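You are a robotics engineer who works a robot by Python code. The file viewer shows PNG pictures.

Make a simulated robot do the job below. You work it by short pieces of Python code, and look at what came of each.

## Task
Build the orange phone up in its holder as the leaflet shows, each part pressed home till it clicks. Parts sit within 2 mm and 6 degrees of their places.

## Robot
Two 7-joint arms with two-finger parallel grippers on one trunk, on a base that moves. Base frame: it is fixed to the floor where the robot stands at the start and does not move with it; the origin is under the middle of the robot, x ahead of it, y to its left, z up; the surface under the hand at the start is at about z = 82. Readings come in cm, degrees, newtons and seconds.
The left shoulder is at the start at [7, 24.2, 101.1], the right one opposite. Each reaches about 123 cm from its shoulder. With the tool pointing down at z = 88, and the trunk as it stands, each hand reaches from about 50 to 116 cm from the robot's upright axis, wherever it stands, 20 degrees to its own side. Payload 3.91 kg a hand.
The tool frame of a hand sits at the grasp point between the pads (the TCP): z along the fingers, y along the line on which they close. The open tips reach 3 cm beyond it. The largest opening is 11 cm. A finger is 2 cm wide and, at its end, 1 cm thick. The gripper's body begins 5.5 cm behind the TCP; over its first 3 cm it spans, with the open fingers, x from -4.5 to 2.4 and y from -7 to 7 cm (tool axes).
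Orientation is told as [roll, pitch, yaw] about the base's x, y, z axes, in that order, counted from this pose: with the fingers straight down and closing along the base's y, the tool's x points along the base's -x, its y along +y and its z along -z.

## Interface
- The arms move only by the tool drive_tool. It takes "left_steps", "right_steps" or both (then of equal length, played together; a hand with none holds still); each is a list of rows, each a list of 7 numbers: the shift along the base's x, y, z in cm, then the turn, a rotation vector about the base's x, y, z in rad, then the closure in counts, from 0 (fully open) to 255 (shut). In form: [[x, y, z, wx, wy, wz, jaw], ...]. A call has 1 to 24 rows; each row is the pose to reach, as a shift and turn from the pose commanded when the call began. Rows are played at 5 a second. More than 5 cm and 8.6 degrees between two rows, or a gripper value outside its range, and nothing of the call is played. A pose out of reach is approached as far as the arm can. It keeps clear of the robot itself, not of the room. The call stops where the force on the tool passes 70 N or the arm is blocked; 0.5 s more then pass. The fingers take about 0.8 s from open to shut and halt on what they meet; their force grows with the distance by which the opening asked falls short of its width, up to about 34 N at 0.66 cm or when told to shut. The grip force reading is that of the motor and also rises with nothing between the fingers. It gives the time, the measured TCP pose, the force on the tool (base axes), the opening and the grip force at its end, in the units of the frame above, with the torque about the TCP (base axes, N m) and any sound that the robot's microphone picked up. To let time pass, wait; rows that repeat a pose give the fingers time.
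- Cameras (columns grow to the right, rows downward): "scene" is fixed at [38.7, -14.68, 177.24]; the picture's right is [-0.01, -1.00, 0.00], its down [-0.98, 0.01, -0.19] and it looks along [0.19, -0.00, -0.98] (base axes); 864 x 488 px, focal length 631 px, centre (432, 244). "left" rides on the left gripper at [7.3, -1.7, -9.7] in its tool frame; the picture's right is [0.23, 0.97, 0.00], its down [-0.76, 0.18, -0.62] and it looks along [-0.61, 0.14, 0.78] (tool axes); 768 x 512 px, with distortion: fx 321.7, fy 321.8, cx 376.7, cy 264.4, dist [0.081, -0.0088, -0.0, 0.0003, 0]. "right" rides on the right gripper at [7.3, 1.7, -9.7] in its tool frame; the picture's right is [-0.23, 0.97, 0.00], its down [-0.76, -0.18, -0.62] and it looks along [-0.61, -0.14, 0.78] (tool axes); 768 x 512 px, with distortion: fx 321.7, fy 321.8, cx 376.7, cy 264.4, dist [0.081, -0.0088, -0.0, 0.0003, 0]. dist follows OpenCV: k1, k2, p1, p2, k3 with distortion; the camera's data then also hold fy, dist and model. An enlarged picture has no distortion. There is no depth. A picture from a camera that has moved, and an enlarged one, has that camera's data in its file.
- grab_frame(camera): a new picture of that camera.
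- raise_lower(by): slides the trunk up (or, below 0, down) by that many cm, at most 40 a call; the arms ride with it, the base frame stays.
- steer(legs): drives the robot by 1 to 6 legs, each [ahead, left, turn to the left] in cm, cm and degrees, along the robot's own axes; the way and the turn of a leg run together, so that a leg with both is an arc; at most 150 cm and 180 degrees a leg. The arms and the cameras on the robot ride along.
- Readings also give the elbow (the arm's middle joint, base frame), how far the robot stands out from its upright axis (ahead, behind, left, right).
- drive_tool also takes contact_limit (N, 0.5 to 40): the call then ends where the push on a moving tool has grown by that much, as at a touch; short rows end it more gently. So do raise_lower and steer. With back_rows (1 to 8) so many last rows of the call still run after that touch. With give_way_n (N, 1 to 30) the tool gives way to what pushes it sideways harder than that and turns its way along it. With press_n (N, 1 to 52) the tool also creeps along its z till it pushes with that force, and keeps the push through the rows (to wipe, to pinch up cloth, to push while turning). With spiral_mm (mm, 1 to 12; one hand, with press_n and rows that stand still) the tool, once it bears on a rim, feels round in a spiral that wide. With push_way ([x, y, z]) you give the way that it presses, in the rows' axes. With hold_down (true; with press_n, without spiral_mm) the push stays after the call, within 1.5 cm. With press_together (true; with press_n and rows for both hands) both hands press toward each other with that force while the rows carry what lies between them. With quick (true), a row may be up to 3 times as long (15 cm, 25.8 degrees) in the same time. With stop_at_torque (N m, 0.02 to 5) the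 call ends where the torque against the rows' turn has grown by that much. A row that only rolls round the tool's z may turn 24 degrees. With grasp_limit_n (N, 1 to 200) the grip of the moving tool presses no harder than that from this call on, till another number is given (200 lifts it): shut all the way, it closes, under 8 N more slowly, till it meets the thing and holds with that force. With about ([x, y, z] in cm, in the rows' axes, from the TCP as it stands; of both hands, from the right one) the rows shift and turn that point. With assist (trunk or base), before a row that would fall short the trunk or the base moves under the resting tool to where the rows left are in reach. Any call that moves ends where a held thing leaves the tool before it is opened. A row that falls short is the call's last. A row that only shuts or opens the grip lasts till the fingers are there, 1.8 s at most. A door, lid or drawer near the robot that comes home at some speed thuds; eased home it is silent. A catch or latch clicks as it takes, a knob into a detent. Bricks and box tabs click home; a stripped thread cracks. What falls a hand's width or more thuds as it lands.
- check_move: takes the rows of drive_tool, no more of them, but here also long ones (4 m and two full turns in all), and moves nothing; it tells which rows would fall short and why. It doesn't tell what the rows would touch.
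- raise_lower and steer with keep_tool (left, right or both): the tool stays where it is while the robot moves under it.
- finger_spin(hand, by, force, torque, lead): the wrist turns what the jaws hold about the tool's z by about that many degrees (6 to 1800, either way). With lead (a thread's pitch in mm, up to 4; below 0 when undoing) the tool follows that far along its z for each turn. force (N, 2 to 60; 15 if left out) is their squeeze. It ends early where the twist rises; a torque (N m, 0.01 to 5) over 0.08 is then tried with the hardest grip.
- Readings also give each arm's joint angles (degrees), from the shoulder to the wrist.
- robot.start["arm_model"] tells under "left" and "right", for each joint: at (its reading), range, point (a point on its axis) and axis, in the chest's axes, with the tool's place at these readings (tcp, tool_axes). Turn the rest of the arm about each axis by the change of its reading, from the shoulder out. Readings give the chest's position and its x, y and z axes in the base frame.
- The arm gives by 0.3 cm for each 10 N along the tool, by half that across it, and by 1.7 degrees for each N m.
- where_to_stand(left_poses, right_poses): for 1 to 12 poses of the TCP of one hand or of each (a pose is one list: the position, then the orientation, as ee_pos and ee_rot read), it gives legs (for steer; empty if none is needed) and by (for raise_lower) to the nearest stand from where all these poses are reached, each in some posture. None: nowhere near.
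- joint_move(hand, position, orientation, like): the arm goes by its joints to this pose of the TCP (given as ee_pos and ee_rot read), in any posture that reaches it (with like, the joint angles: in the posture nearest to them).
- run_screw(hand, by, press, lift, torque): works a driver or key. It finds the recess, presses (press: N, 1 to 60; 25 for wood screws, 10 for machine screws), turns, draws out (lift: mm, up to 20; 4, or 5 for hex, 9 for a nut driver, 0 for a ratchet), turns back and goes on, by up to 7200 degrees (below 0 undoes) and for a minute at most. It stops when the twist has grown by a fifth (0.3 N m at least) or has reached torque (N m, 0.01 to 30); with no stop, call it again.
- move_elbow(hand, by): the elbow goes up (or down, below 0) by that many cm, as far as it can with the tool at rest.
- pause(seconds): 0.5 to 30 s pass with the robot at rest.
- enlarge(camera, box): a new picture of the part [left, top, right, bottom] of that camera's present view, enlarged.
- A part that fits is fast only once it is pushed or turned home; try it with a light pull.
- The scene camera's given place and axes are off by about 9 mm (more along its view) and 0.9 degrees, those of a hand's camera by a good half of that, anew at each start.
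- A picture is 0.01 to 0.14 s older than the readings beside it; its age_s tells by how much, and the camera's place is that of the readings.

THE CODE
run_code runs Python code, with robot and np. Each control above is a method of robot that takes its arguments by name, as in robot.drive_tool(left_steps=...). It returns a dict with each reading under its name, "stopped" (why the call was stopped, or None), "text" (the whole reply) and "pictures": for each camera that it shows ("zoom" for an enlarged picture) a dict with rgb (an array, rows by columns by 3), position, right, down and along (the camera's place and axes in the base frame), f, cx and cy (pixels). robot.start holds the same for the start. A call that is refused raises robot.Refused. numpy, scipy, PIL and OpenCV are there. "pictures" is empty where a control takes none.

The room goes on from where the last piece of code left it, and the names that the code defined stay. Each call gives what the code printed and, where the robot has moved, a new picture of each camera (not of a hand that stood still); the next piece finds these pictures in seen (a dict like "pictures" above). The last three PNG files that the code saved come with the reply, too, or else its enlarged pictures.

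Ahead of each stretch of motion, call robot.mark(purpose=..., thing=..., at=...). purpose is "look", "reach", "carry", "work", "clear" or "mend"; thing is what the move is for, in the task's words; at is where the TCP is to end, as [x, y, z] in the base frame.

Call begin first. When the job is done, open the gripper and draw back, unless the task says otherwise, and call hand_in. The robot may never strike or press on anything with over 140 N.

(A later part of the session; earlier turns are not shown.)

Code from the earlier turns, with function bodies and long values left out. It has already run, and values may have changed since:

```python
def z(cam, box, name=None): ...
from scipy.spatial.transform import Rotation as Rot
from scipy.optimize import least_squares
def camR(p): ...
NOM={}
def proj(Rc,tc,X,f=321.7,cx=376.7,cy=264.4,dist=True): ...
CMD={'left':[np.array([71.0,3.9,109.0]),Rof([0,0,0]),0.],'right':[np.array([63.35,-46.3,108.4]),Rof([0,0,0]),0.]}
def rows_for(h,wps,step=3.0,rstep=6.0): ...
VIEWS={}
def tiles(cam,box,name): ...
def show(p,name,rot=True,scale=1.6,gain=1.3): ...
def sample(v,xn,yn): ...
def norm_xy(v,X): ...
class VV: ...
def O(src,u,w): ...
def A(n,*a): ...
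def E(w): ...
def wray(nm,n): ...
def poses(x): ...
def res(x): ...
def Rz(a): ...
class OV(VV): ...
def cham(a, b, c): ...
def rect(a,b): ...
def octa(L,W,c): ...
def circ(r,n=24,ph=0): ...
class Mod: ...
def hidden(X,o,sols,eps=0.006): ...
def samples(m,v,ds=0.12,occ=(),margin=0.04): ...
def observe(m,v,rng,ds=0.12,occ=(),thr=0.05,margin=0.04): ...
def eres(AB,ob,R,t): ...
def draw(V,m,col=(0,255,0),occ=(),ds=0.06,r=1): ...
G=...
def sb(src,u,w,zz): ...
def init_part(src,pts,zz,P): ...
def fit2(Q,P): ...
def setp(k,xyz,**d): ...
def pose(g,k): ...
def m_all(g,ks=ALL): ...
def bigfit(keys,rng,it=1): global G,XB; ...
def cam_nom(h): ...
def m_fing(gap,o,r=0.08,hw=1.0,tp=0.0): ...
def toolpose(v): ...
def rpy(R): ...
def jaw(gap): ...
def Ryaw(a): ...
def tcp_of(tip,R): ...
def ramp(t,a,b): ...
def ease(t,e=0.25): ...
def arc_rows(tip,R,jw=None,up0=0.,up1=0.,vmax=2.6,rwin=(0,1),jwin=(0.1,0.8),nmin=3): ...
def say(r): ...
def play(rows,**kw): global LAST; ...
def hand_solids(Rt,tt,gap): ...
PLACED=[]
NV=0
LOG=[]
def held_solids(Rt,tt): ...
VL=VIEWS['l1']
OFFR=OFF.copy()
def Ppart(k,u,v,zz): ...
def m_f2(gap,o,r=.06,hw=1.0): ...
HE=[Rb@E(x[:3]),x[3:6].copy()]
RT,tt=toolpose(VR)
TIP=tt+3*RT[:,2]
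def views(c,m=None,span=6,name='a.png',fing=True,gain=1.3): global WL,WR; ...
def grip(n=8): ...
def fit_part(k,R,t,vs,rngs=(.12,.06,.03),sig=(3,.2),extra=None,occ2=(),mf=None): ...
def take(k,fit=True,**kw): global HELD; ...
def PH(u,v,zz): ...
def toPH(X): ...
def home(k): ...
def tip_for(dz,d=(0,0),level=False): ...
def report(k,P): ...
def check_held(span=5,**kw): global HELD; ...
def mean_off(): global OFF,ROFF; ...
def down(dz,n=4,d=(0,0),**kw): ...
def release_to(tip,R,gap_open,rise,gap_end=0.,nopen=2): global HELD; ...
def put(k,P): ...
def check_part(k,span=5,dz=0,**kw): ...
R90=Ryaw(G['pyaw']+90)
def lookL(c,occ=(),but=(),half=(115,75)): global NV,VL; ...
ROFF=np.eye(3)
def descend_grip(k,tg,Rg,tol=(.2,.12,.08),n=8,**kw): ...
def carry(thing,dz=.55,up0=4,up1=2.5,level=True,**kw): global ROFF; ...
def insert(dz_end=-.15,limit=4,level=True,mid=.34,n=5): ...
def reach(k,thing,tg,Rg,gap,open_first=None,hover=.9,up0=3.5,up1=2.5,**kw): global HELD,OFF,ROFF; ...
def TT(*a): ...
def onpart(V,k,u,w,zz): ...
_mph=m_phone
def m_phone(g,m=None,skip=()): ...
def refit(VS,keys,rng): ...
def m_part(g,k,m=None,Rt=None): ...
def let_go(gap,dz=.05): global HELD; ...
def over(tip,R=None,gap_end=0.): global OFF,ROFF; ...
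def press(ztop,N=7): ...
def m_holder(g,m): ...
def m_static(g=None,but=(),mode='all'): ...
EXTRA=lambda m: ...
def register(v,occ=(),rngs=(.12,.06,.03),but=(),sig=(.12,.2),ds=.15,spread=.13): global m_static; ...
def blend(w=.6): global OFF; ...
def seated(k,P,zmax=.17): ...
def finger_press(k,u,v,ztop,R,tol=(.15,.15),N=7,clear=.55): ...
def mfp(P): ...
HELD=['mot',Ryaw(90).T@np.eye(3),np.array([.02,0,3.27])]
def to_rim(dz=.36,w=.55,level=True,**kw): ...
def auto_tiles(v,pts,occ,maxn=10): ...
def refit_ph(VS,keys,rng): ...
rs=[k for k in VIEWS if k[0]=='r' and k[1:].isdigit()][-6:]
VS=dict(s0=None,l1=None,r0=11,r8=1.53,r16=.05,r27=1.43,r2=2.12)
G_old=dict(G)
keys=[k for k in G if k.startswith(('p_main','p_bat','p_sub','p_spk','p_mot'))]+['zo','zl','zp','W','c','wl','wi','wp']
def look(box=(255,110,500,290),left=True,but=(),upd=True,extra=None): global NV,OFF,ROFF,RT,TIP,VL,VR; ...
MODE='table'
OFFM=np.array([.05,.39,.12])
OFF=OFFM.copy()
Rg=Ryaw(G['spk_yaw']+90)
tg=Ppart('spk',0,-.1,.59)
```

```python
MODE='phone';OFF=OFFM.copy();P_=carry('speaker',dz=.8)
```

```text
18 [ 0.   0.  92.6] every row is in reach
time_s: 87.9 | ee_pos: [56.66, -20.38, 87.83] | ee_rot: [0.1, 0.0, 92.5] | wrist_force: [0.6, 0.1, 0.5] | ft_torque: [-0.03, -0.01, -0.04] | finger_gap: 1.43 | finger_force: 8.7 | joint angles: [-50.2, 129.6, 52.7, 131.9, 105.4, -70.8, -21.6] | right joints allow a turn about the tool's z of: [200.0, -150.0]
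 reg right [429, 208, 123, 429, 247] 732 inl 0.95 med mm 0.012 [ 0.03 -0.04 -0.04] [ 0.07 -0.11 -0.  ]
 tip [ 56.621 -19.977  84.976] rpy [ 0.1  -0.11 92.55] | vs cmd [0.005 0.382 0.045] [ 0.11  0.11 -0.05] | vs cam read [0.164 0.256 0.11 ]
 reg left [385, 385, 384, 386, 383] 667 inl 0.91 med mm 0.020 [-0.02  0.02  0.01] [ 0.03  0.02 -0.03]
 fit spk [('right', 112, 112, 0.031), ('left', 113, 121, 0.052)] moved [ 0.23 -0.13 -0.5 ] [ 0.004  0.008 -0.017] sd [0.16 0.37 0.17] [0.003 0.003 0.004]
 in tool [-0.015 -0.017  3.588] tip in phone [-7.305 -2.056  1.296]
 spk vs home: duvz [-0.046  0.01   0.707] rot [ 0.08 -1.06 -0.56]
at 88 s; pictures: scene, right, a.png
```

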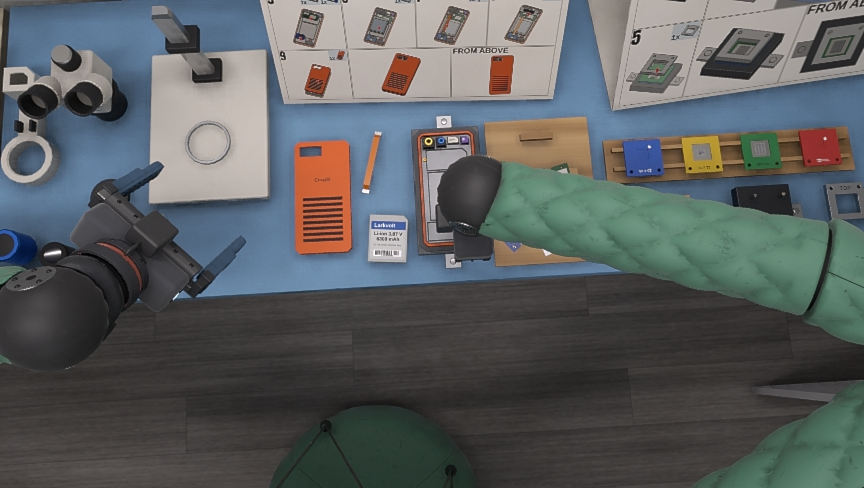

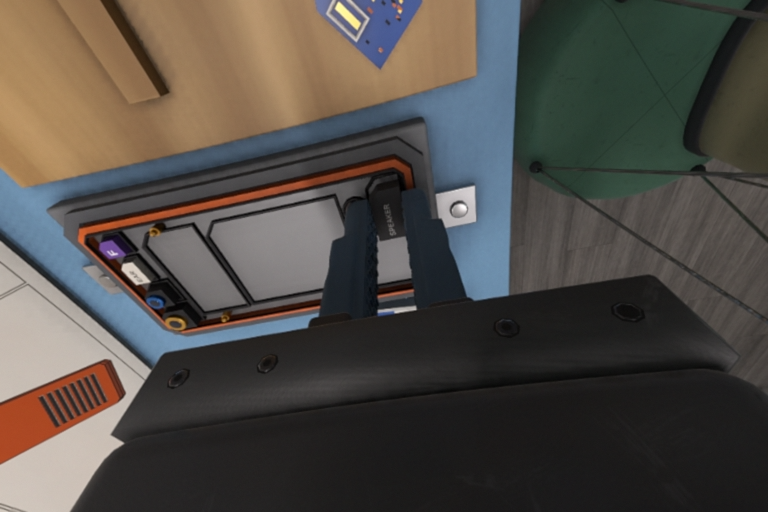

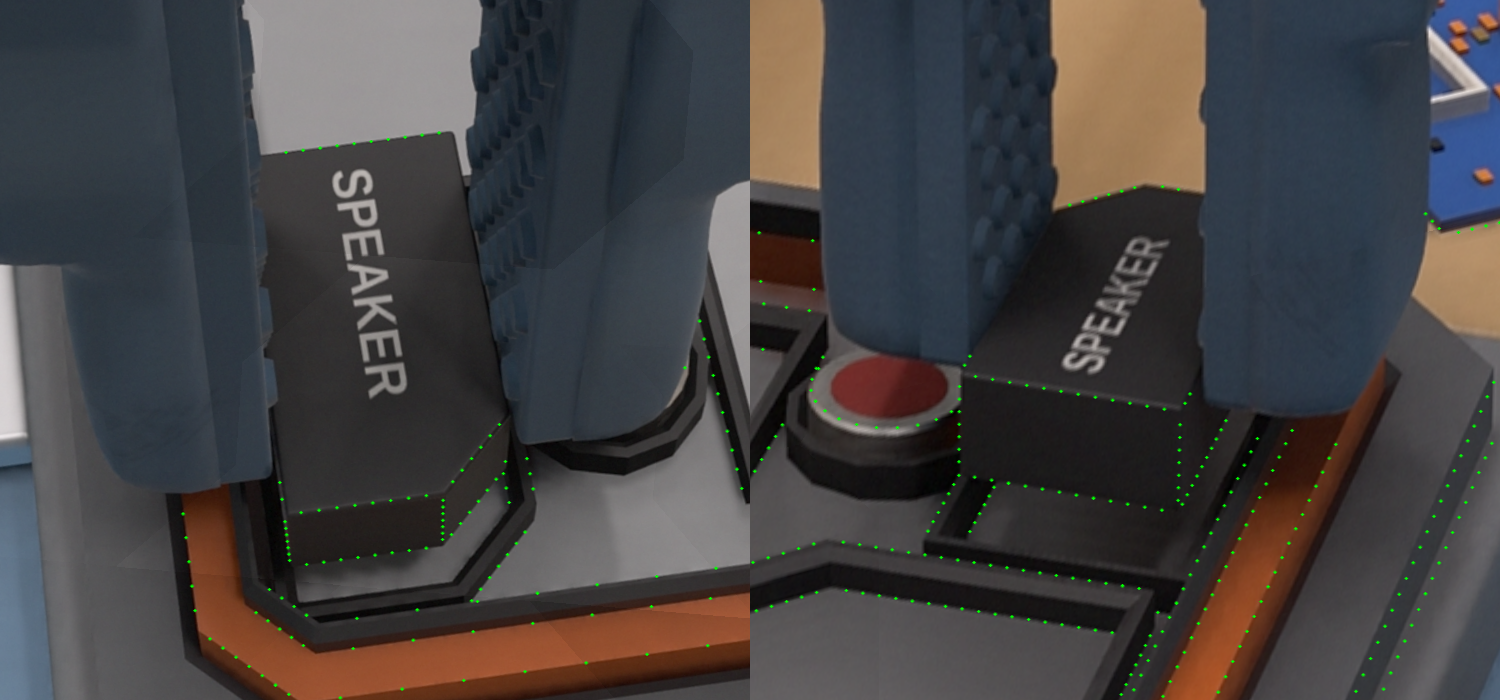

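```python
blend(.6);insert(0.02,4,n=4);look();P_=check_held(rngs=(.05,.035,.025),sig=(1.5,.05))
```

```text
time_s: 89.4 | ee_pos: [56.66, -20.51, 87.23] | ee_rot: [0.2, -0.1, 93.0] | wrist_force: [-0.3, 1.0, 2.0] | ft_torque: [0.03, 0.01, 0.02] | finger_gap: 1.43 | finger_force: 9.2 | joint angles: [-50.7, 129.7, 52.4, 131.8, 104.8, -70.3, -22.1] | right joints allow a turn about the tool's z of: [200.0, -150.0]
 reg right [360, 200, 191, 97, 364] 609 inl 0.94 med mm 0.012 [ 0.    0.08 -0.12] [-0.09  0.04 -0.06]
 tip [ 56.697 -19.992  84.356] rpy [ 0.2  -0.08 92.96] | vs cmd [0.064 0.373 0.142] [ 0.17  0.31 -0.2 ] | vs cam read [0.003 0.383 0.041]
 reg left [361, 361, 361, 361, 361] 636 inl 0.91 med mm 0.023 [-0.01 -0.02 -0.07] [ 0.03  0.05 -0.04]
 fit spk [('right', 72, 75, 0.078), ('left', 70, 71, 0.113)] moved [0.71 0.14 0.57] [ 0.003  0.024 -0.003] sd [0.22 0.47 0.19] [0.004 0.004 0.005]
 in tool [-0.046 -0.02   3.591] tip in phone [-7.231 -2.075  0.675]
 spk vs home: duvz [0.031 0.021 0.084] rot [ 0.77 -0.86  0.41]
at 89 s; pictures: scene, right, a.png
```

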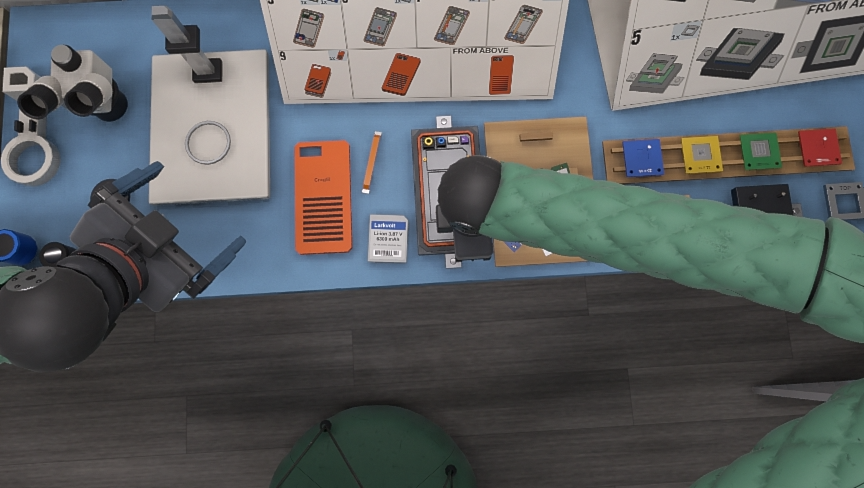

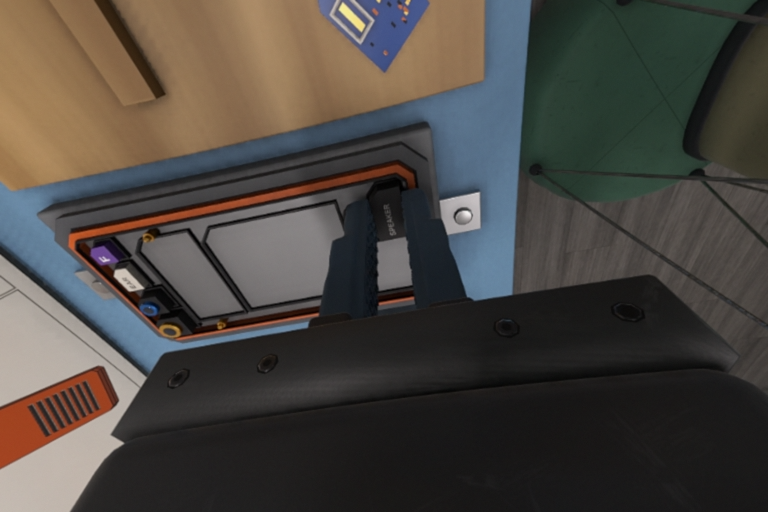

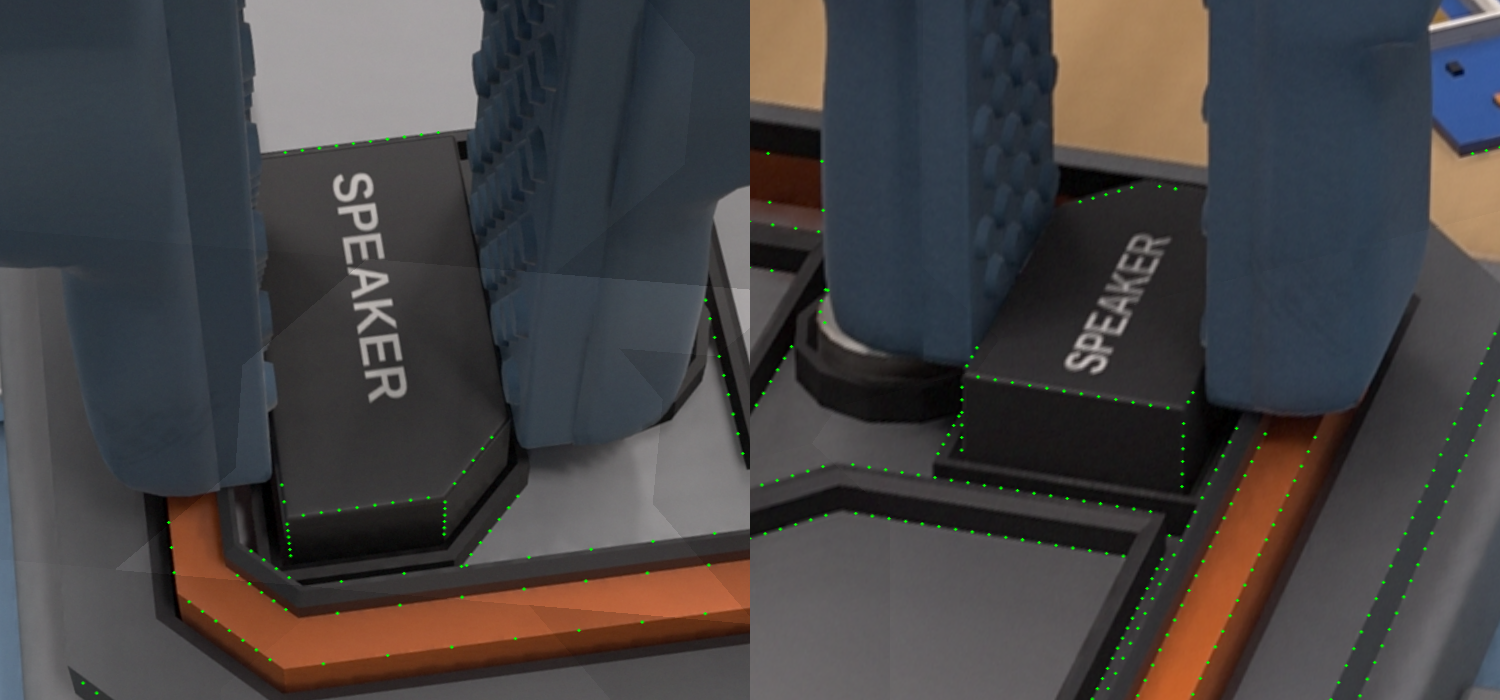

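```python
let_go(2.0,.1);finger_press('spk',-7.2,-2.0,.8,R90,tol=(.25,.25))
```

```text
time_s: 90.2 | ee_pos: [56.65, -20.51, 87.23] | ee_rot: [-0.3, 0.0, 93.0] | wrist_force: [-0.1, 0.5, 0.3] | ft_torque: [0.0, 0.01, 0.02] | finger_gap: 2.05 | finger_force: 0.1 | joint angles: [-50.6, 129.7, 52.3, 132.0, 104.3, -70.2, -21.8] | right joints allow a turn about the tool's z of: [200.0, -150.0]
time_s: 91.7 | ee_pos: [56.59, -20.31, 87.86] | ee_rot: [-0.2, 0.0, 93.1] | wrist_force: [-0.2, -0.2, -0.9] | ft_torque: [0.01, 0.01, 0.01] | finger_gap: 0.65 | finger_force: 0.1 | joint angles: [-50.1, 129.8, 52.6, 131.7, 105.3, -70.6, -22.2] | right joints allow a turn about the tool's z of: [200.0, -150.0]
 reg right [408, 74, 170, 261, 408] 694 inl 0.94 med mm 0.019 [ 0.02  0.05 -0.12] [-0.13 -0.02 -0.  ]
 tip [ 56.793 -19.894  84.976] rpy [-0.03 -0.09 92.97] | vs cmd [0.119 0.408 0.066] [ 0.09 -0.02  0.16] | vs cam read [-0.044  0.329  0.096]
[-7.12929135 -1.98127177  1.29569217]
time_s: 93.4 | ee_pos: [56.8, -20.31, 87.44] | ee_rot: [-0.1, 0.0, 93.1] | wrist_force: [0.4, -0.8, 3.6] | ft_torque: [0.01, -0.03, -0.02] | finger_gap: 0.02 | finger_force: 0.7 | joint angles: [-50.4, 129.9, 52.2, 131.8, 104.8, -70.2, -22.1] | right joints allow a turn about the tool's z of: [200.0, -150.0] | heard: snap
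 reg right [406, 177, 108, 406, 250] 695 inl 0.95 med mm 0.013 [ 0.09  0.09 -0.03] [ 0.01 -0.09  0.05]
 tip [ 56.788 -19.925  84.517] rpy [-0.04 -0.1  93.02] | vs cmd [0.112 0.376 0.333] [ 0.1  -0.04  0.21] | vs cam read [0.054 0.277 0.162]
 reg left [392, 391, 392, 392, 392] 690 inl 0.90 med mm 0.021 [-0.02 -0.03 -0.04] [ 0.03  0.06 -0.03]
[-7.13642608 -2.01189006  0.83655372]
at 93 s; pictures: scene, right, a.png
```

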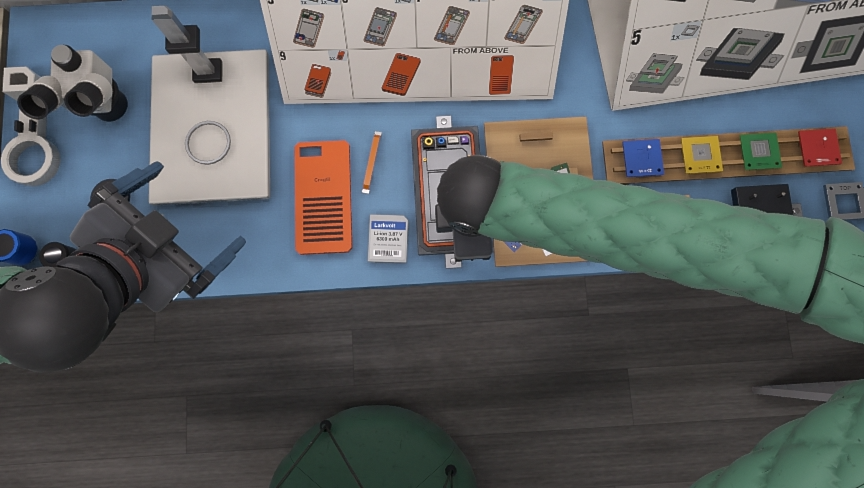

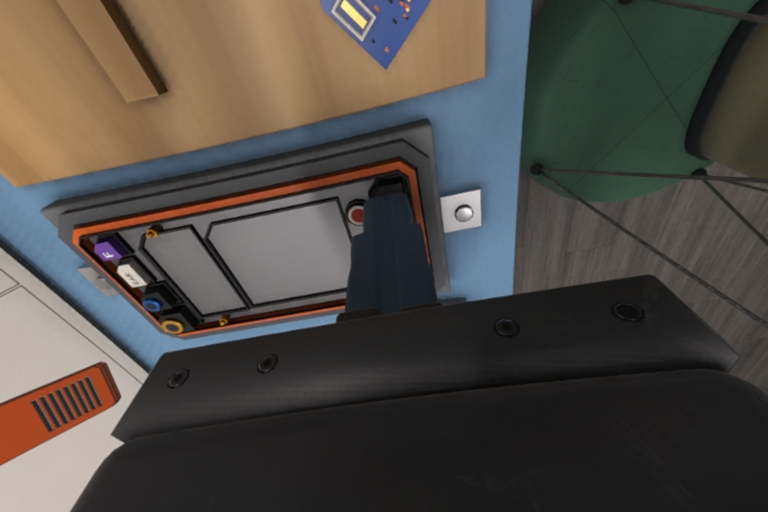

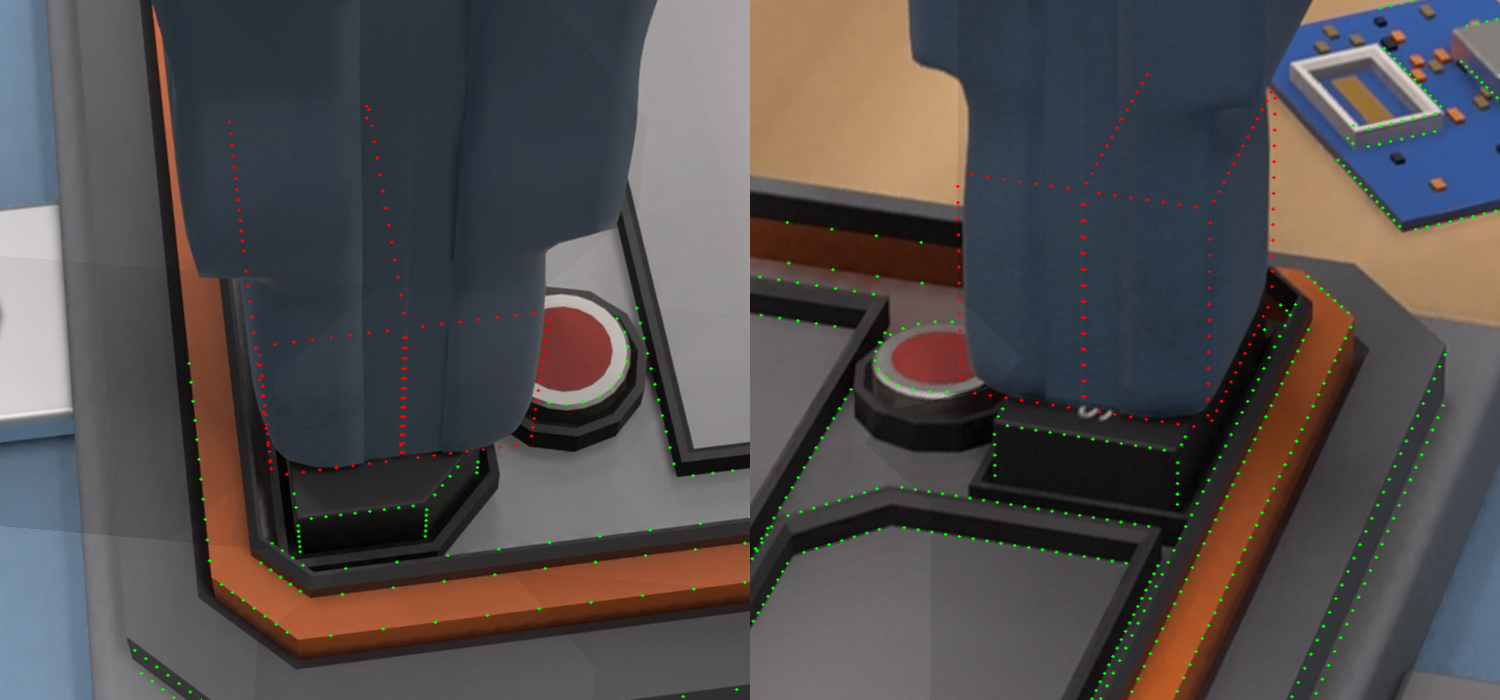

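```python
MODE='table';OFF=OFFM.copy()
Rg=Ryaw(G['sub_yaw']);tg=Ppart('sub',.62,-.2,.11)
reach('sub','charging board',tg,Rg,1.95,hover=.85)
```

```text
9 every row is in reach
time_s: 95.6 | ee_pos: [56.82, -27.85, 86.38] | ee_rot: [0.0, -0.4, 42.2] | wrist_force: [0.0, -0.4, 0.0] | ft_torque: [0.03, -0.02, 0.01] | finger_gap: 1.8 | finger_force: 0.1 | joint angles: [-45.3, 122.4, 44.4, 131.8, 103.0, -70.9, 20.7] | right joints allow a turn about the tool's z of: [160.0, -190.0]
 reg right [96, 129, 47, 276, 73] 604 inl 0.86 med mm 0.026 [-0.14 -0.16  0.04] [ 0.17 -0.04 -0.03]
 tip [ 56.974 -27.456  83.514] rpy [-0.09 -0.36 42.3 ] | vs cmd [0.188 0.302 0.099] [ 0.17 -0.33 -0.08] | vs cam read [0.262 0.272 0.085]
 reg left [324, 323, 326, 323, 325] 688 inl 0.83 med mm 0.037 [-0.03  0.01 -0.03] [ 0.02 -0.   -0.06]
err [ 0.155 -0.079  0.829]
at 96 s; pictures: scene, right, b.png
```

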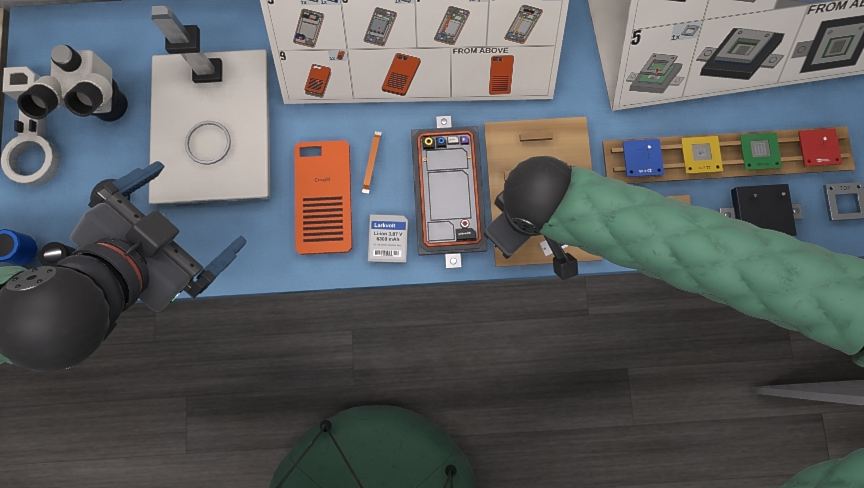

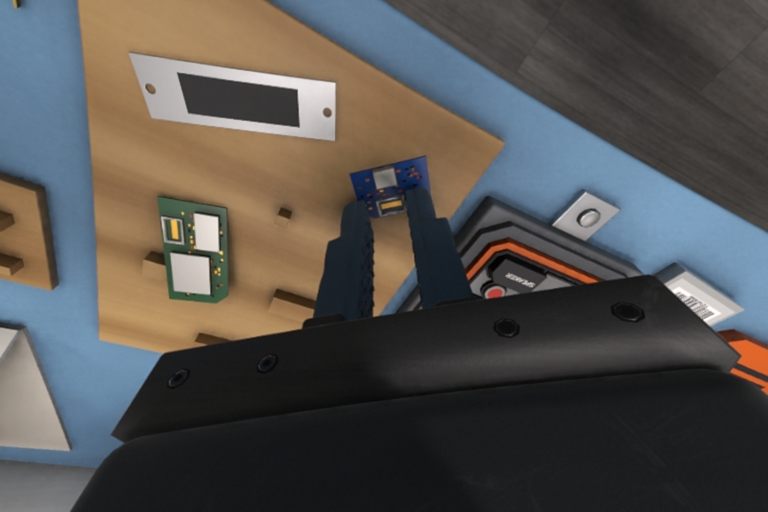

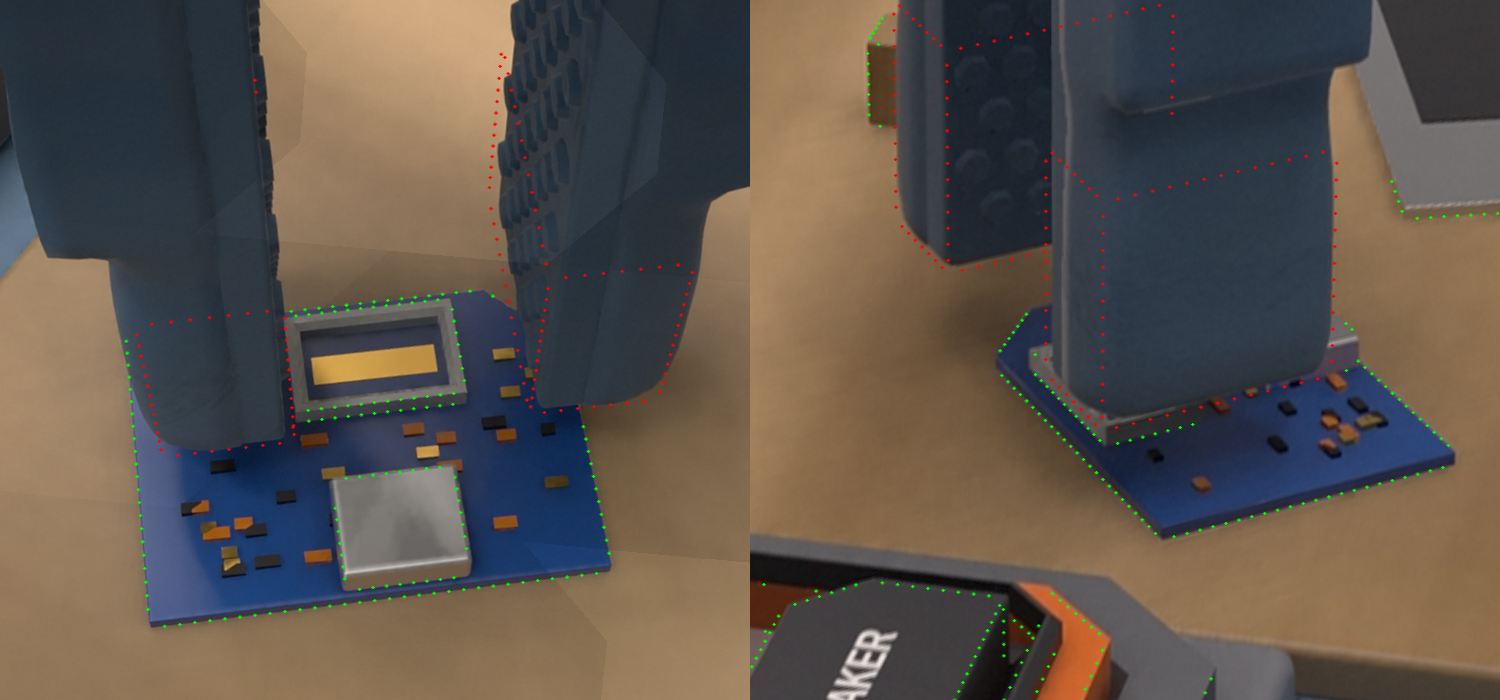

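```python
G['subcan_b']=.98;blend(.65);descend_grip('sub',tg-[0,0,.04],Rg,tol=(.2,.13,.085))
```

```text
time_s: 96.5 | ee_pos: [56.85, -27.78, 85.48] | ee_rot: [0.2, 0.4, 42.4] | wrist_force: [-0.2, -0.1, 1.4] | ft_torque: [-0.03, 0.0, -0.02] | finger_gap: 1.8 | finger_force: 0.0 | joint angles: [-45.9, 123.0, 44.0, 131.7, 102.6, -70.6, 21.0] | right joints allow a turn about the tool's z of: [160.0, -190.0]
 reg right [194, 230, 56, 160, 76] 553 inl 0.83 med mm 0.033 [ 0.02 -0.2   0.12] [0.07 0.03 0.03]
 tip [ 56.875 -27.388  82.707] rpy [-0.06  0.37 42.37] | vs cmd [0.208 0.338 0.149] [-0.12 -0.1  -0.08] | vs cam read [0.185 0.371 0.157]
 err in tool axes [-0.034 -0.046 -0.063]
time_s: 97.4 | ee_pos: [56.85, -27.76, 85.48] | ee_rot: [0.2, 0.5, 42.4] | wrist_force: [0.3, 0.2, 0.7] | mean force: [0.02, 0.21, 1.18] | ft_torque: [-0.06, -0.02, -0.01] | finger_gap: 1.36 | finger_force: 4.9 | joint angles: [-45.9, 123.0, 44.0, 131.7, 102.7, -70.6, 20.9] | right joints allow a turn about the tool's z of: [160.0, -190.0]
 reg right [190, 189, 38, 189, 86] 458 inl 0.86 med mm 0.027 [-0.01 -0.18  0.1 ] [0.06 0.03 0.03]
 tip [ 56.871 -27.363  82.705] rpy [-0.01  0.44 42.36] | vs cmd [0.208 0.363 0.147] [-0.14 -0.01 -0.1 ] | vs cam read [0.186 0.372 0.16 ]
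 reg left [295, 295, 296, 298, 298] 630 inl 0.78 med mm 0.036 [-0.01 -0.01 -0.01] [ 0.01 -0.   -0.05]
 fit sub [('right', 230, 230, 0.015), ('left', 87, 88, 0.045)] moved [-0.28  0.3   0.33] [ 0.01  -0.036 -0.   ] sd [0.21 0.16 0.13] [0.002 0.002 0.005]
 in tool [0.684 0.192 3.136]
at 97 s; pictures: scene, right, a.png
```

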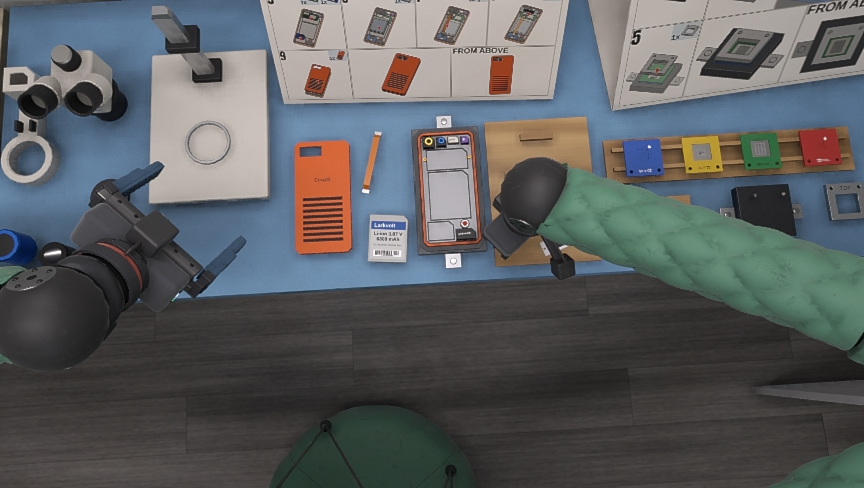

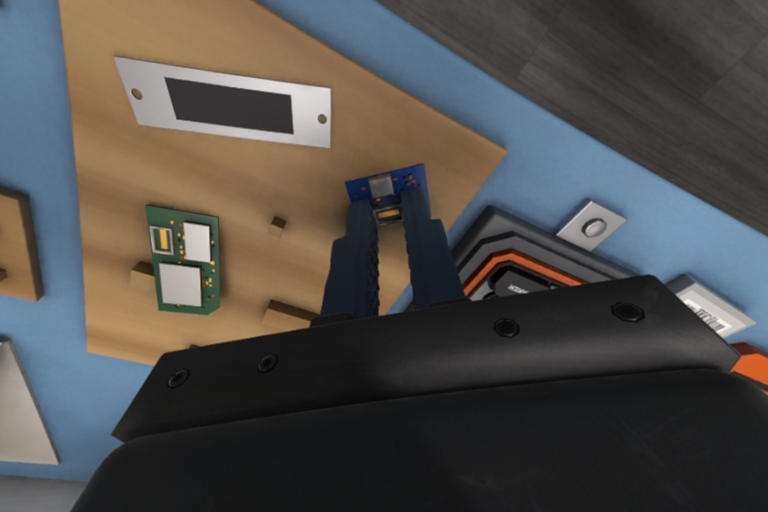

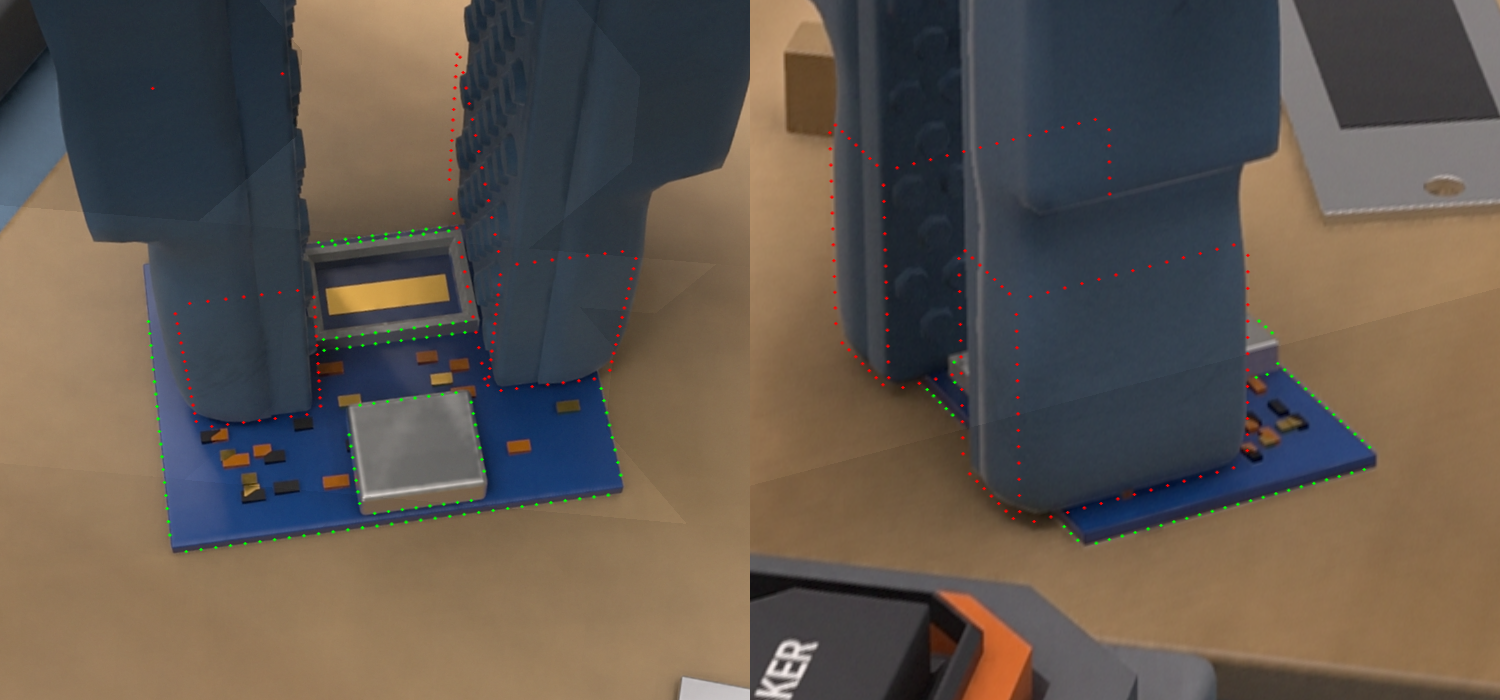

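```python
MODE='phone';OFF=OFFM.copy();P_=carry('charging board',dz=.95,up0=5,up1=2.5)
```

```text
11 [0.  0.  2.5] every row is in reach
time_s: 100.2 | ee_pos: [57.82, -16.71, 87.7] | ee_rot: [-0.1, -0.1, 2.2] | wrist_force: [-0.3, 0.5, -0.2] | ft_torque: [0.01, 0.01, -0.02] | finger_gap: 1.36 | finger_force: 4.7 | joint angles: [-45.9, 138.2, 46.8, 129.9, 109.0, -63.2, 69.1] | right joints allow a turn about the tool's z of: [110.0, -240.0]
 reg right [120, 85, 187, 44, 123] 329 inl 0.91 med mm 0.018 [-0.06 -0.13 -0.13] [-0.01  0.16 -0.12]
 tip [ 57.894 -16.308  84.755] rpy [-0.3  -0.17  2.3 ] | vs cmd [-0.012  0.549  0.109] [-0.29 -0.18 -0.17] | vs cam read [0.131 0.466 0.013]
 reg left [374, 374, 375, 208, 267] 703 inl 0.87 med mm 0.030 [ 0.   -0.05 -0.03] [ 0.02  0.08 -0.04]
 fit sub [('right', 232, 232, 0.074), ('left', 157, 157, 0.063)] moved [ 0.06  0.68 -0.76] [ 0.017 -0.002 -0.011] sd [0.16 0.17 0.14] [0.003 0.003 0.004]
 in tool [0.669 0.19  3.147] tip in phone [-5.854  1.546  1.075]
 sub vs home: duvz [-0.029  0.145  0.925] rot [-0.21  0.48 -0.93]
at 100 s; pictures: scene, right, a.png
```

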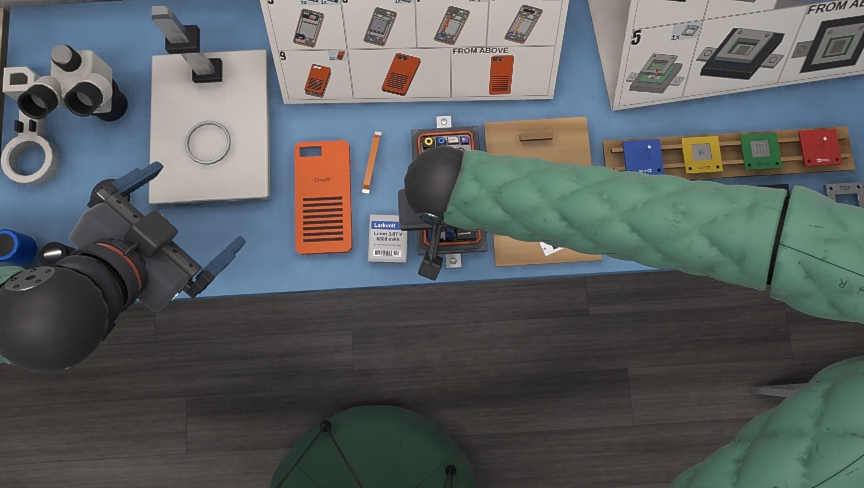

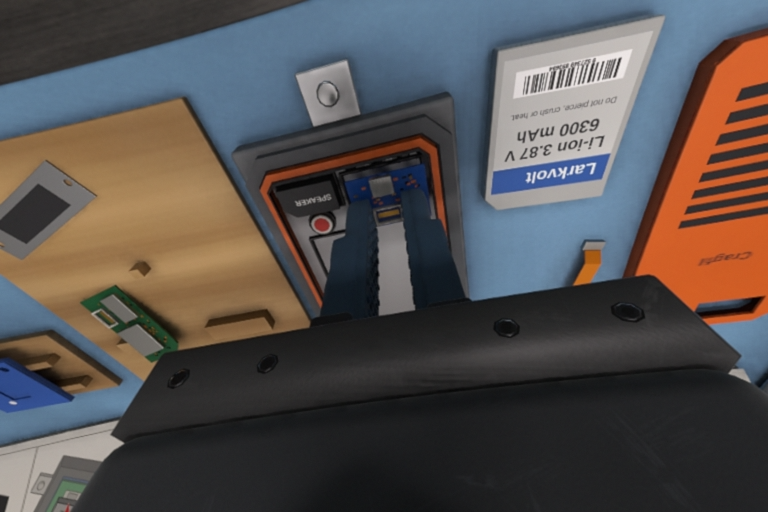

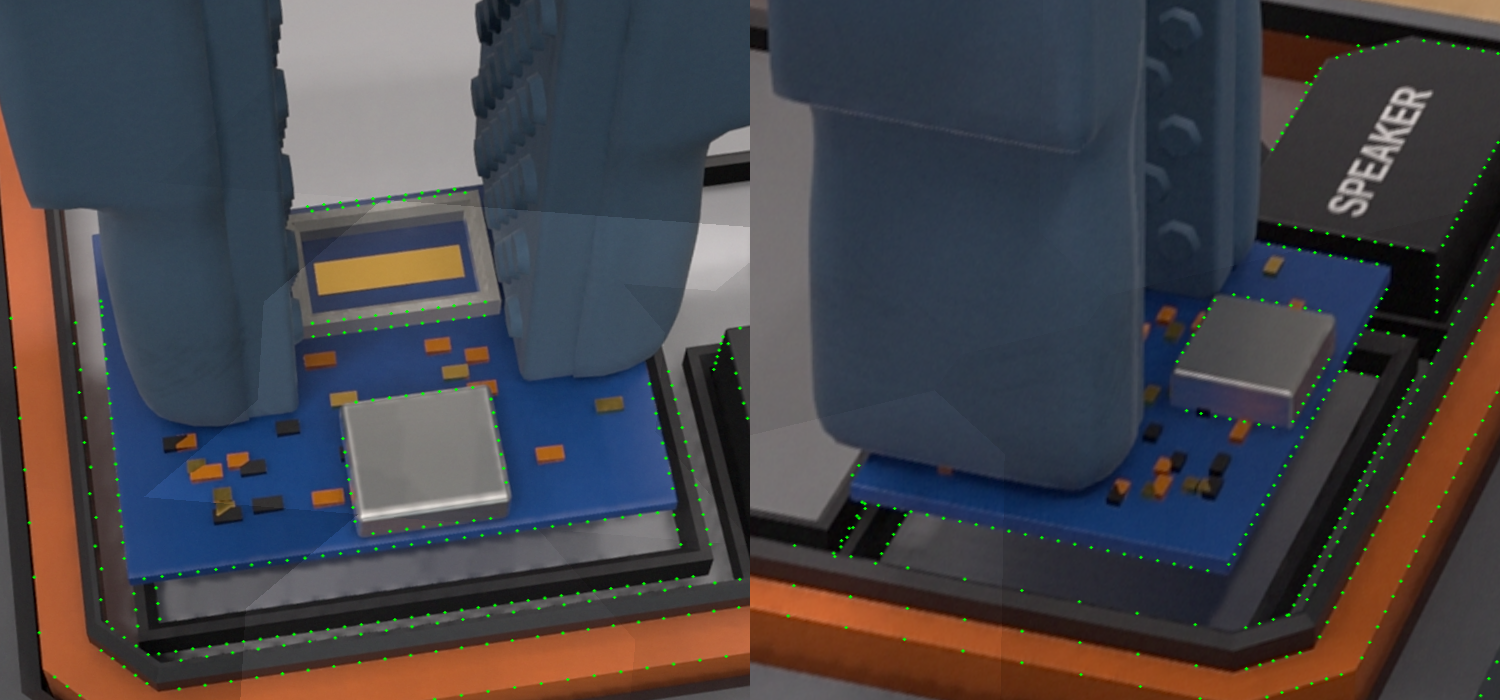

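```python
P_=check_held(rngs=(.05,.04,.03,.025,.025),sig=(2,.08))
P_,e=to_rim(.36)
```

```text
fit sub [('right', 231, 231, 0.035), ('left', 158, 158, 0.038)] moved [-0.17 -0.46  0.48] [-0.009  0.005  0.004] sd [0.15 0.16 0.13] [0.003 0.002 0.004]
 in tool [0.677 0.195 3.143] tip in phone [-5.854  1.546  1.075]
 sub vs home: duvz [-0.037  0.15   0.929] rot [-0.4   0.03 -0.45]
time_s: 101.4 | ee_pos: [58.02, -16.83, 87.09] | ee_rot: [0.3, -0.1, 2.8] | wrist_force: [0.0, -0.3, 0.4] | ft_torque: [0.01, 0.02, 0.02] | finger_gap: 1.36 | finger_force: 4.9 | joint angles: [-46.3, 137.9, 46.5, 129.9, 108.4, -62.6, 68.4] | right joints allow a turn about the tool's z of: [110.0, -240.0]
 reg right [198, 143, 77, 158, 87] 338 inl 0.91 med mm 0.016 [-0.1  -0.13 -0.02] [0.01 0.01 0.01]
 tip [ 58.01  -16.482  84.2  ] rpy [ 0.19 -0.16  2.8 ] | vs cmd [0.078 0.436 0.131] [-0.1  -0.33 -0.12] | vs cam read [0.154 0.349 0.134]
 reg left [347, 346, 349, 348, 349] 635 inl 0.89 med mm 0.030 [ 0.03 -0.02 -0.01] [ 0.03  0.05 -0.03]
 fit sub [('right', 230, 231, 0.028), ('left', 140, 143, 0.032)] moved [-1.02 -0.42 -0.15] [ 0.013  0.001 -0.027] sd [0.17 0.17 0.13] [0.003 0.002 0.004]
 in tool [0.663 0.193 3.17 ] tip in phone [-5.747  1.367  0.52 ]
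 sub vs home: duvz [ 0.082 -0.036  0.348] rot [-0.96 -0.33 -0.1 ]
at 101 s; pictures: scene, right, a.png
```

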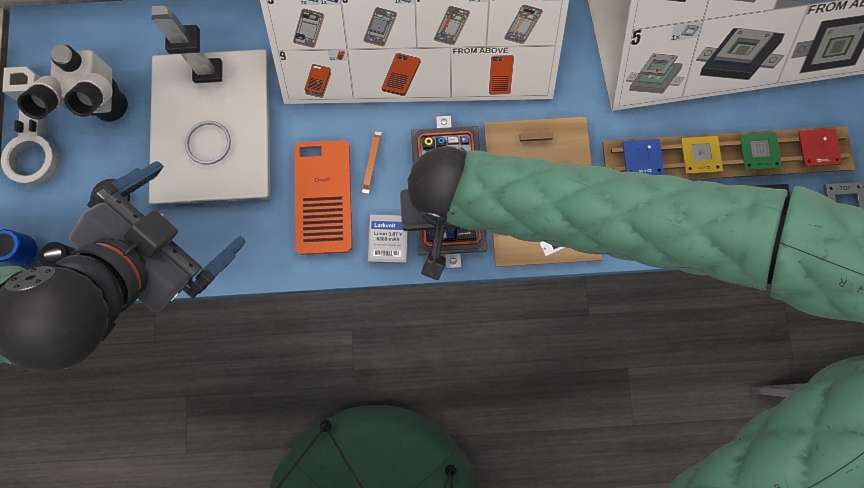

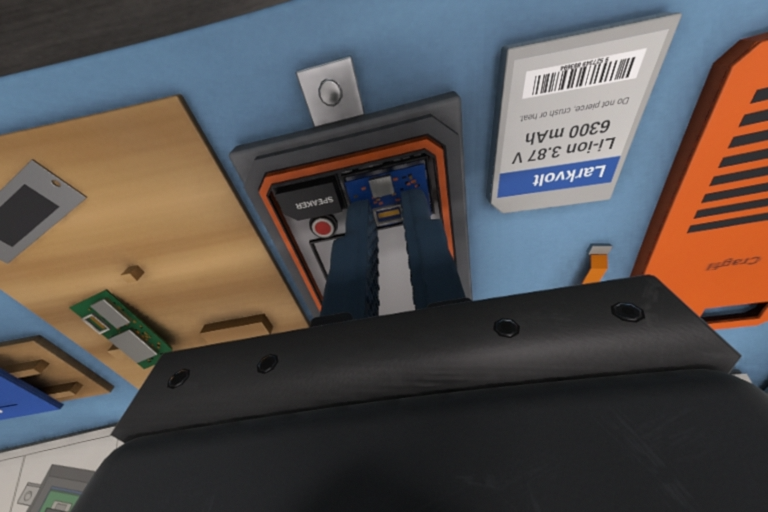

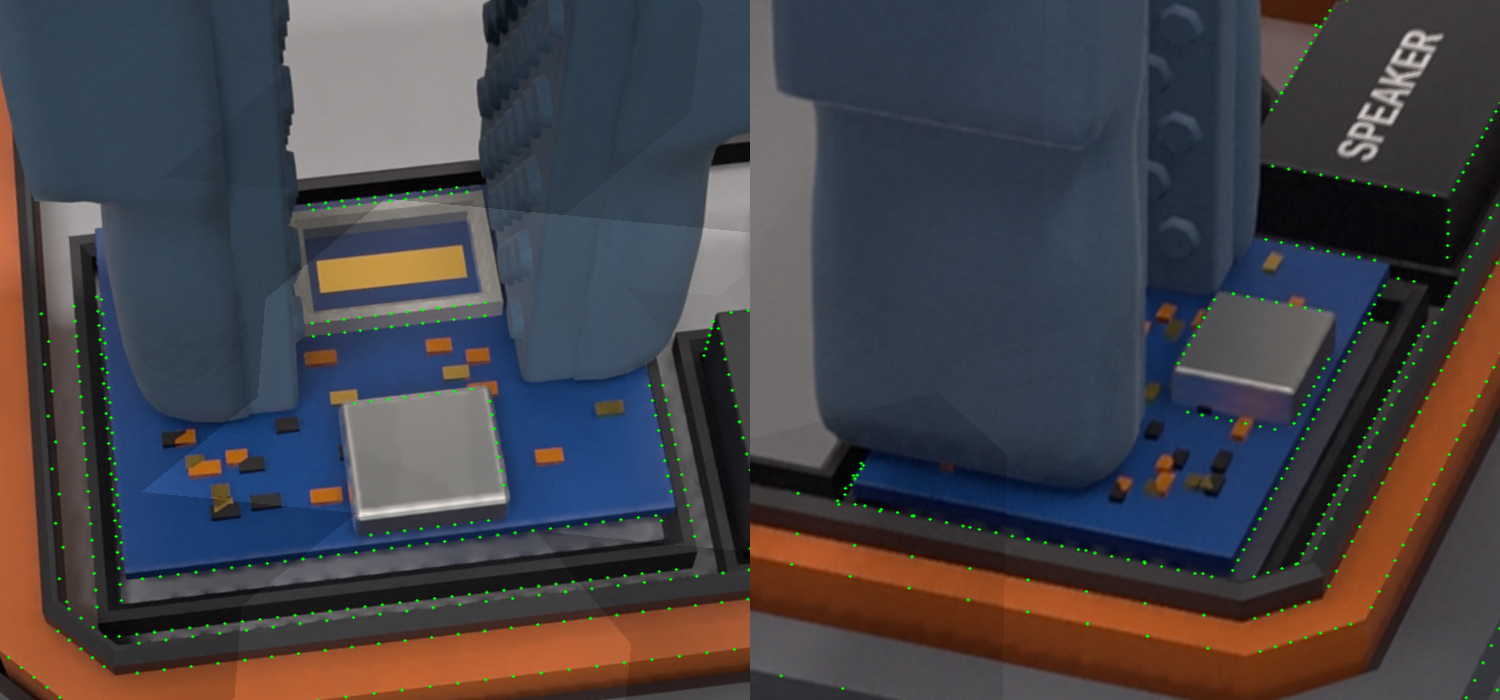

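```python
def settle(e,dz,gain=.75,limit=4,n=4):
    D=Rz(G['pyaw'])@np.array([-e[0]*gain,-e[1]*gain,0]);j=CMD['right'][2]
    return play([[D[0],D[1],0,0,0,0,j]]+[[D[0],D[1],-dz*i/n,0,0,0,j] for i in range(1,n+1)],contact_limit=limit)
settle(e,.27);look();P_=check_held(rngs=(.04,.03,.025),sig=(1.5,.05))
```

```text
time_s: 102.7 | ee_pos: [57.81, -16.87, 86.92] | ee_rot: [0.3, -0.1, 2.8] | wrist_force: [-0.4, -0.3, 0.9] | ft_torque: [-0.01, 0.0, -0.01] | finger_gap: 1.36 | finger_force: 5.0 | joint angles: [-46.5, 138.0, 46.5, 130.0, 108.3, -62.5, 68.6] | right joints allow a turn about the tool's z of: [110.0, -240.0]
 reg right [198, 90, 198, 71, 112] 339 inl 0.93 med mm 0.018 [-0.09 -0.16 -0.14] [-0.05  0.07 -0.19]
 tip [ 57.972 -16.449  84.008] rpy [ 0.2  -0.11  2.79] | vs cmd [0.105 0.444 0.209] [-0.08 -0.28 -0.12] | vs cam read [ 0.099  0.394 -0.058]
 reg left [313, 312, 312, 312, 313] 577 inl 0.89 med mm 0.027 [ 0.06 -0.02 -0.02] [ 0.03  0.04 -0.  ]
 fit sub [('right', 174, 174, 0.035), ('left', 70, 74, 0.069)] moved [0.26 0.42 0.21] [ 0.001  0.004 -0.001] sd [0.28 0.26 0.18] [0.004 0.003 0.007]
 in tool [0.663 0.197 3.171] tip in phone [-5.783  1.401  0.328]
 sub vs home: duvz [0.046 0.003 0.156] rot [-0.66  0.13  0.11]
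at 103 s; pictures: scene, a.png
```

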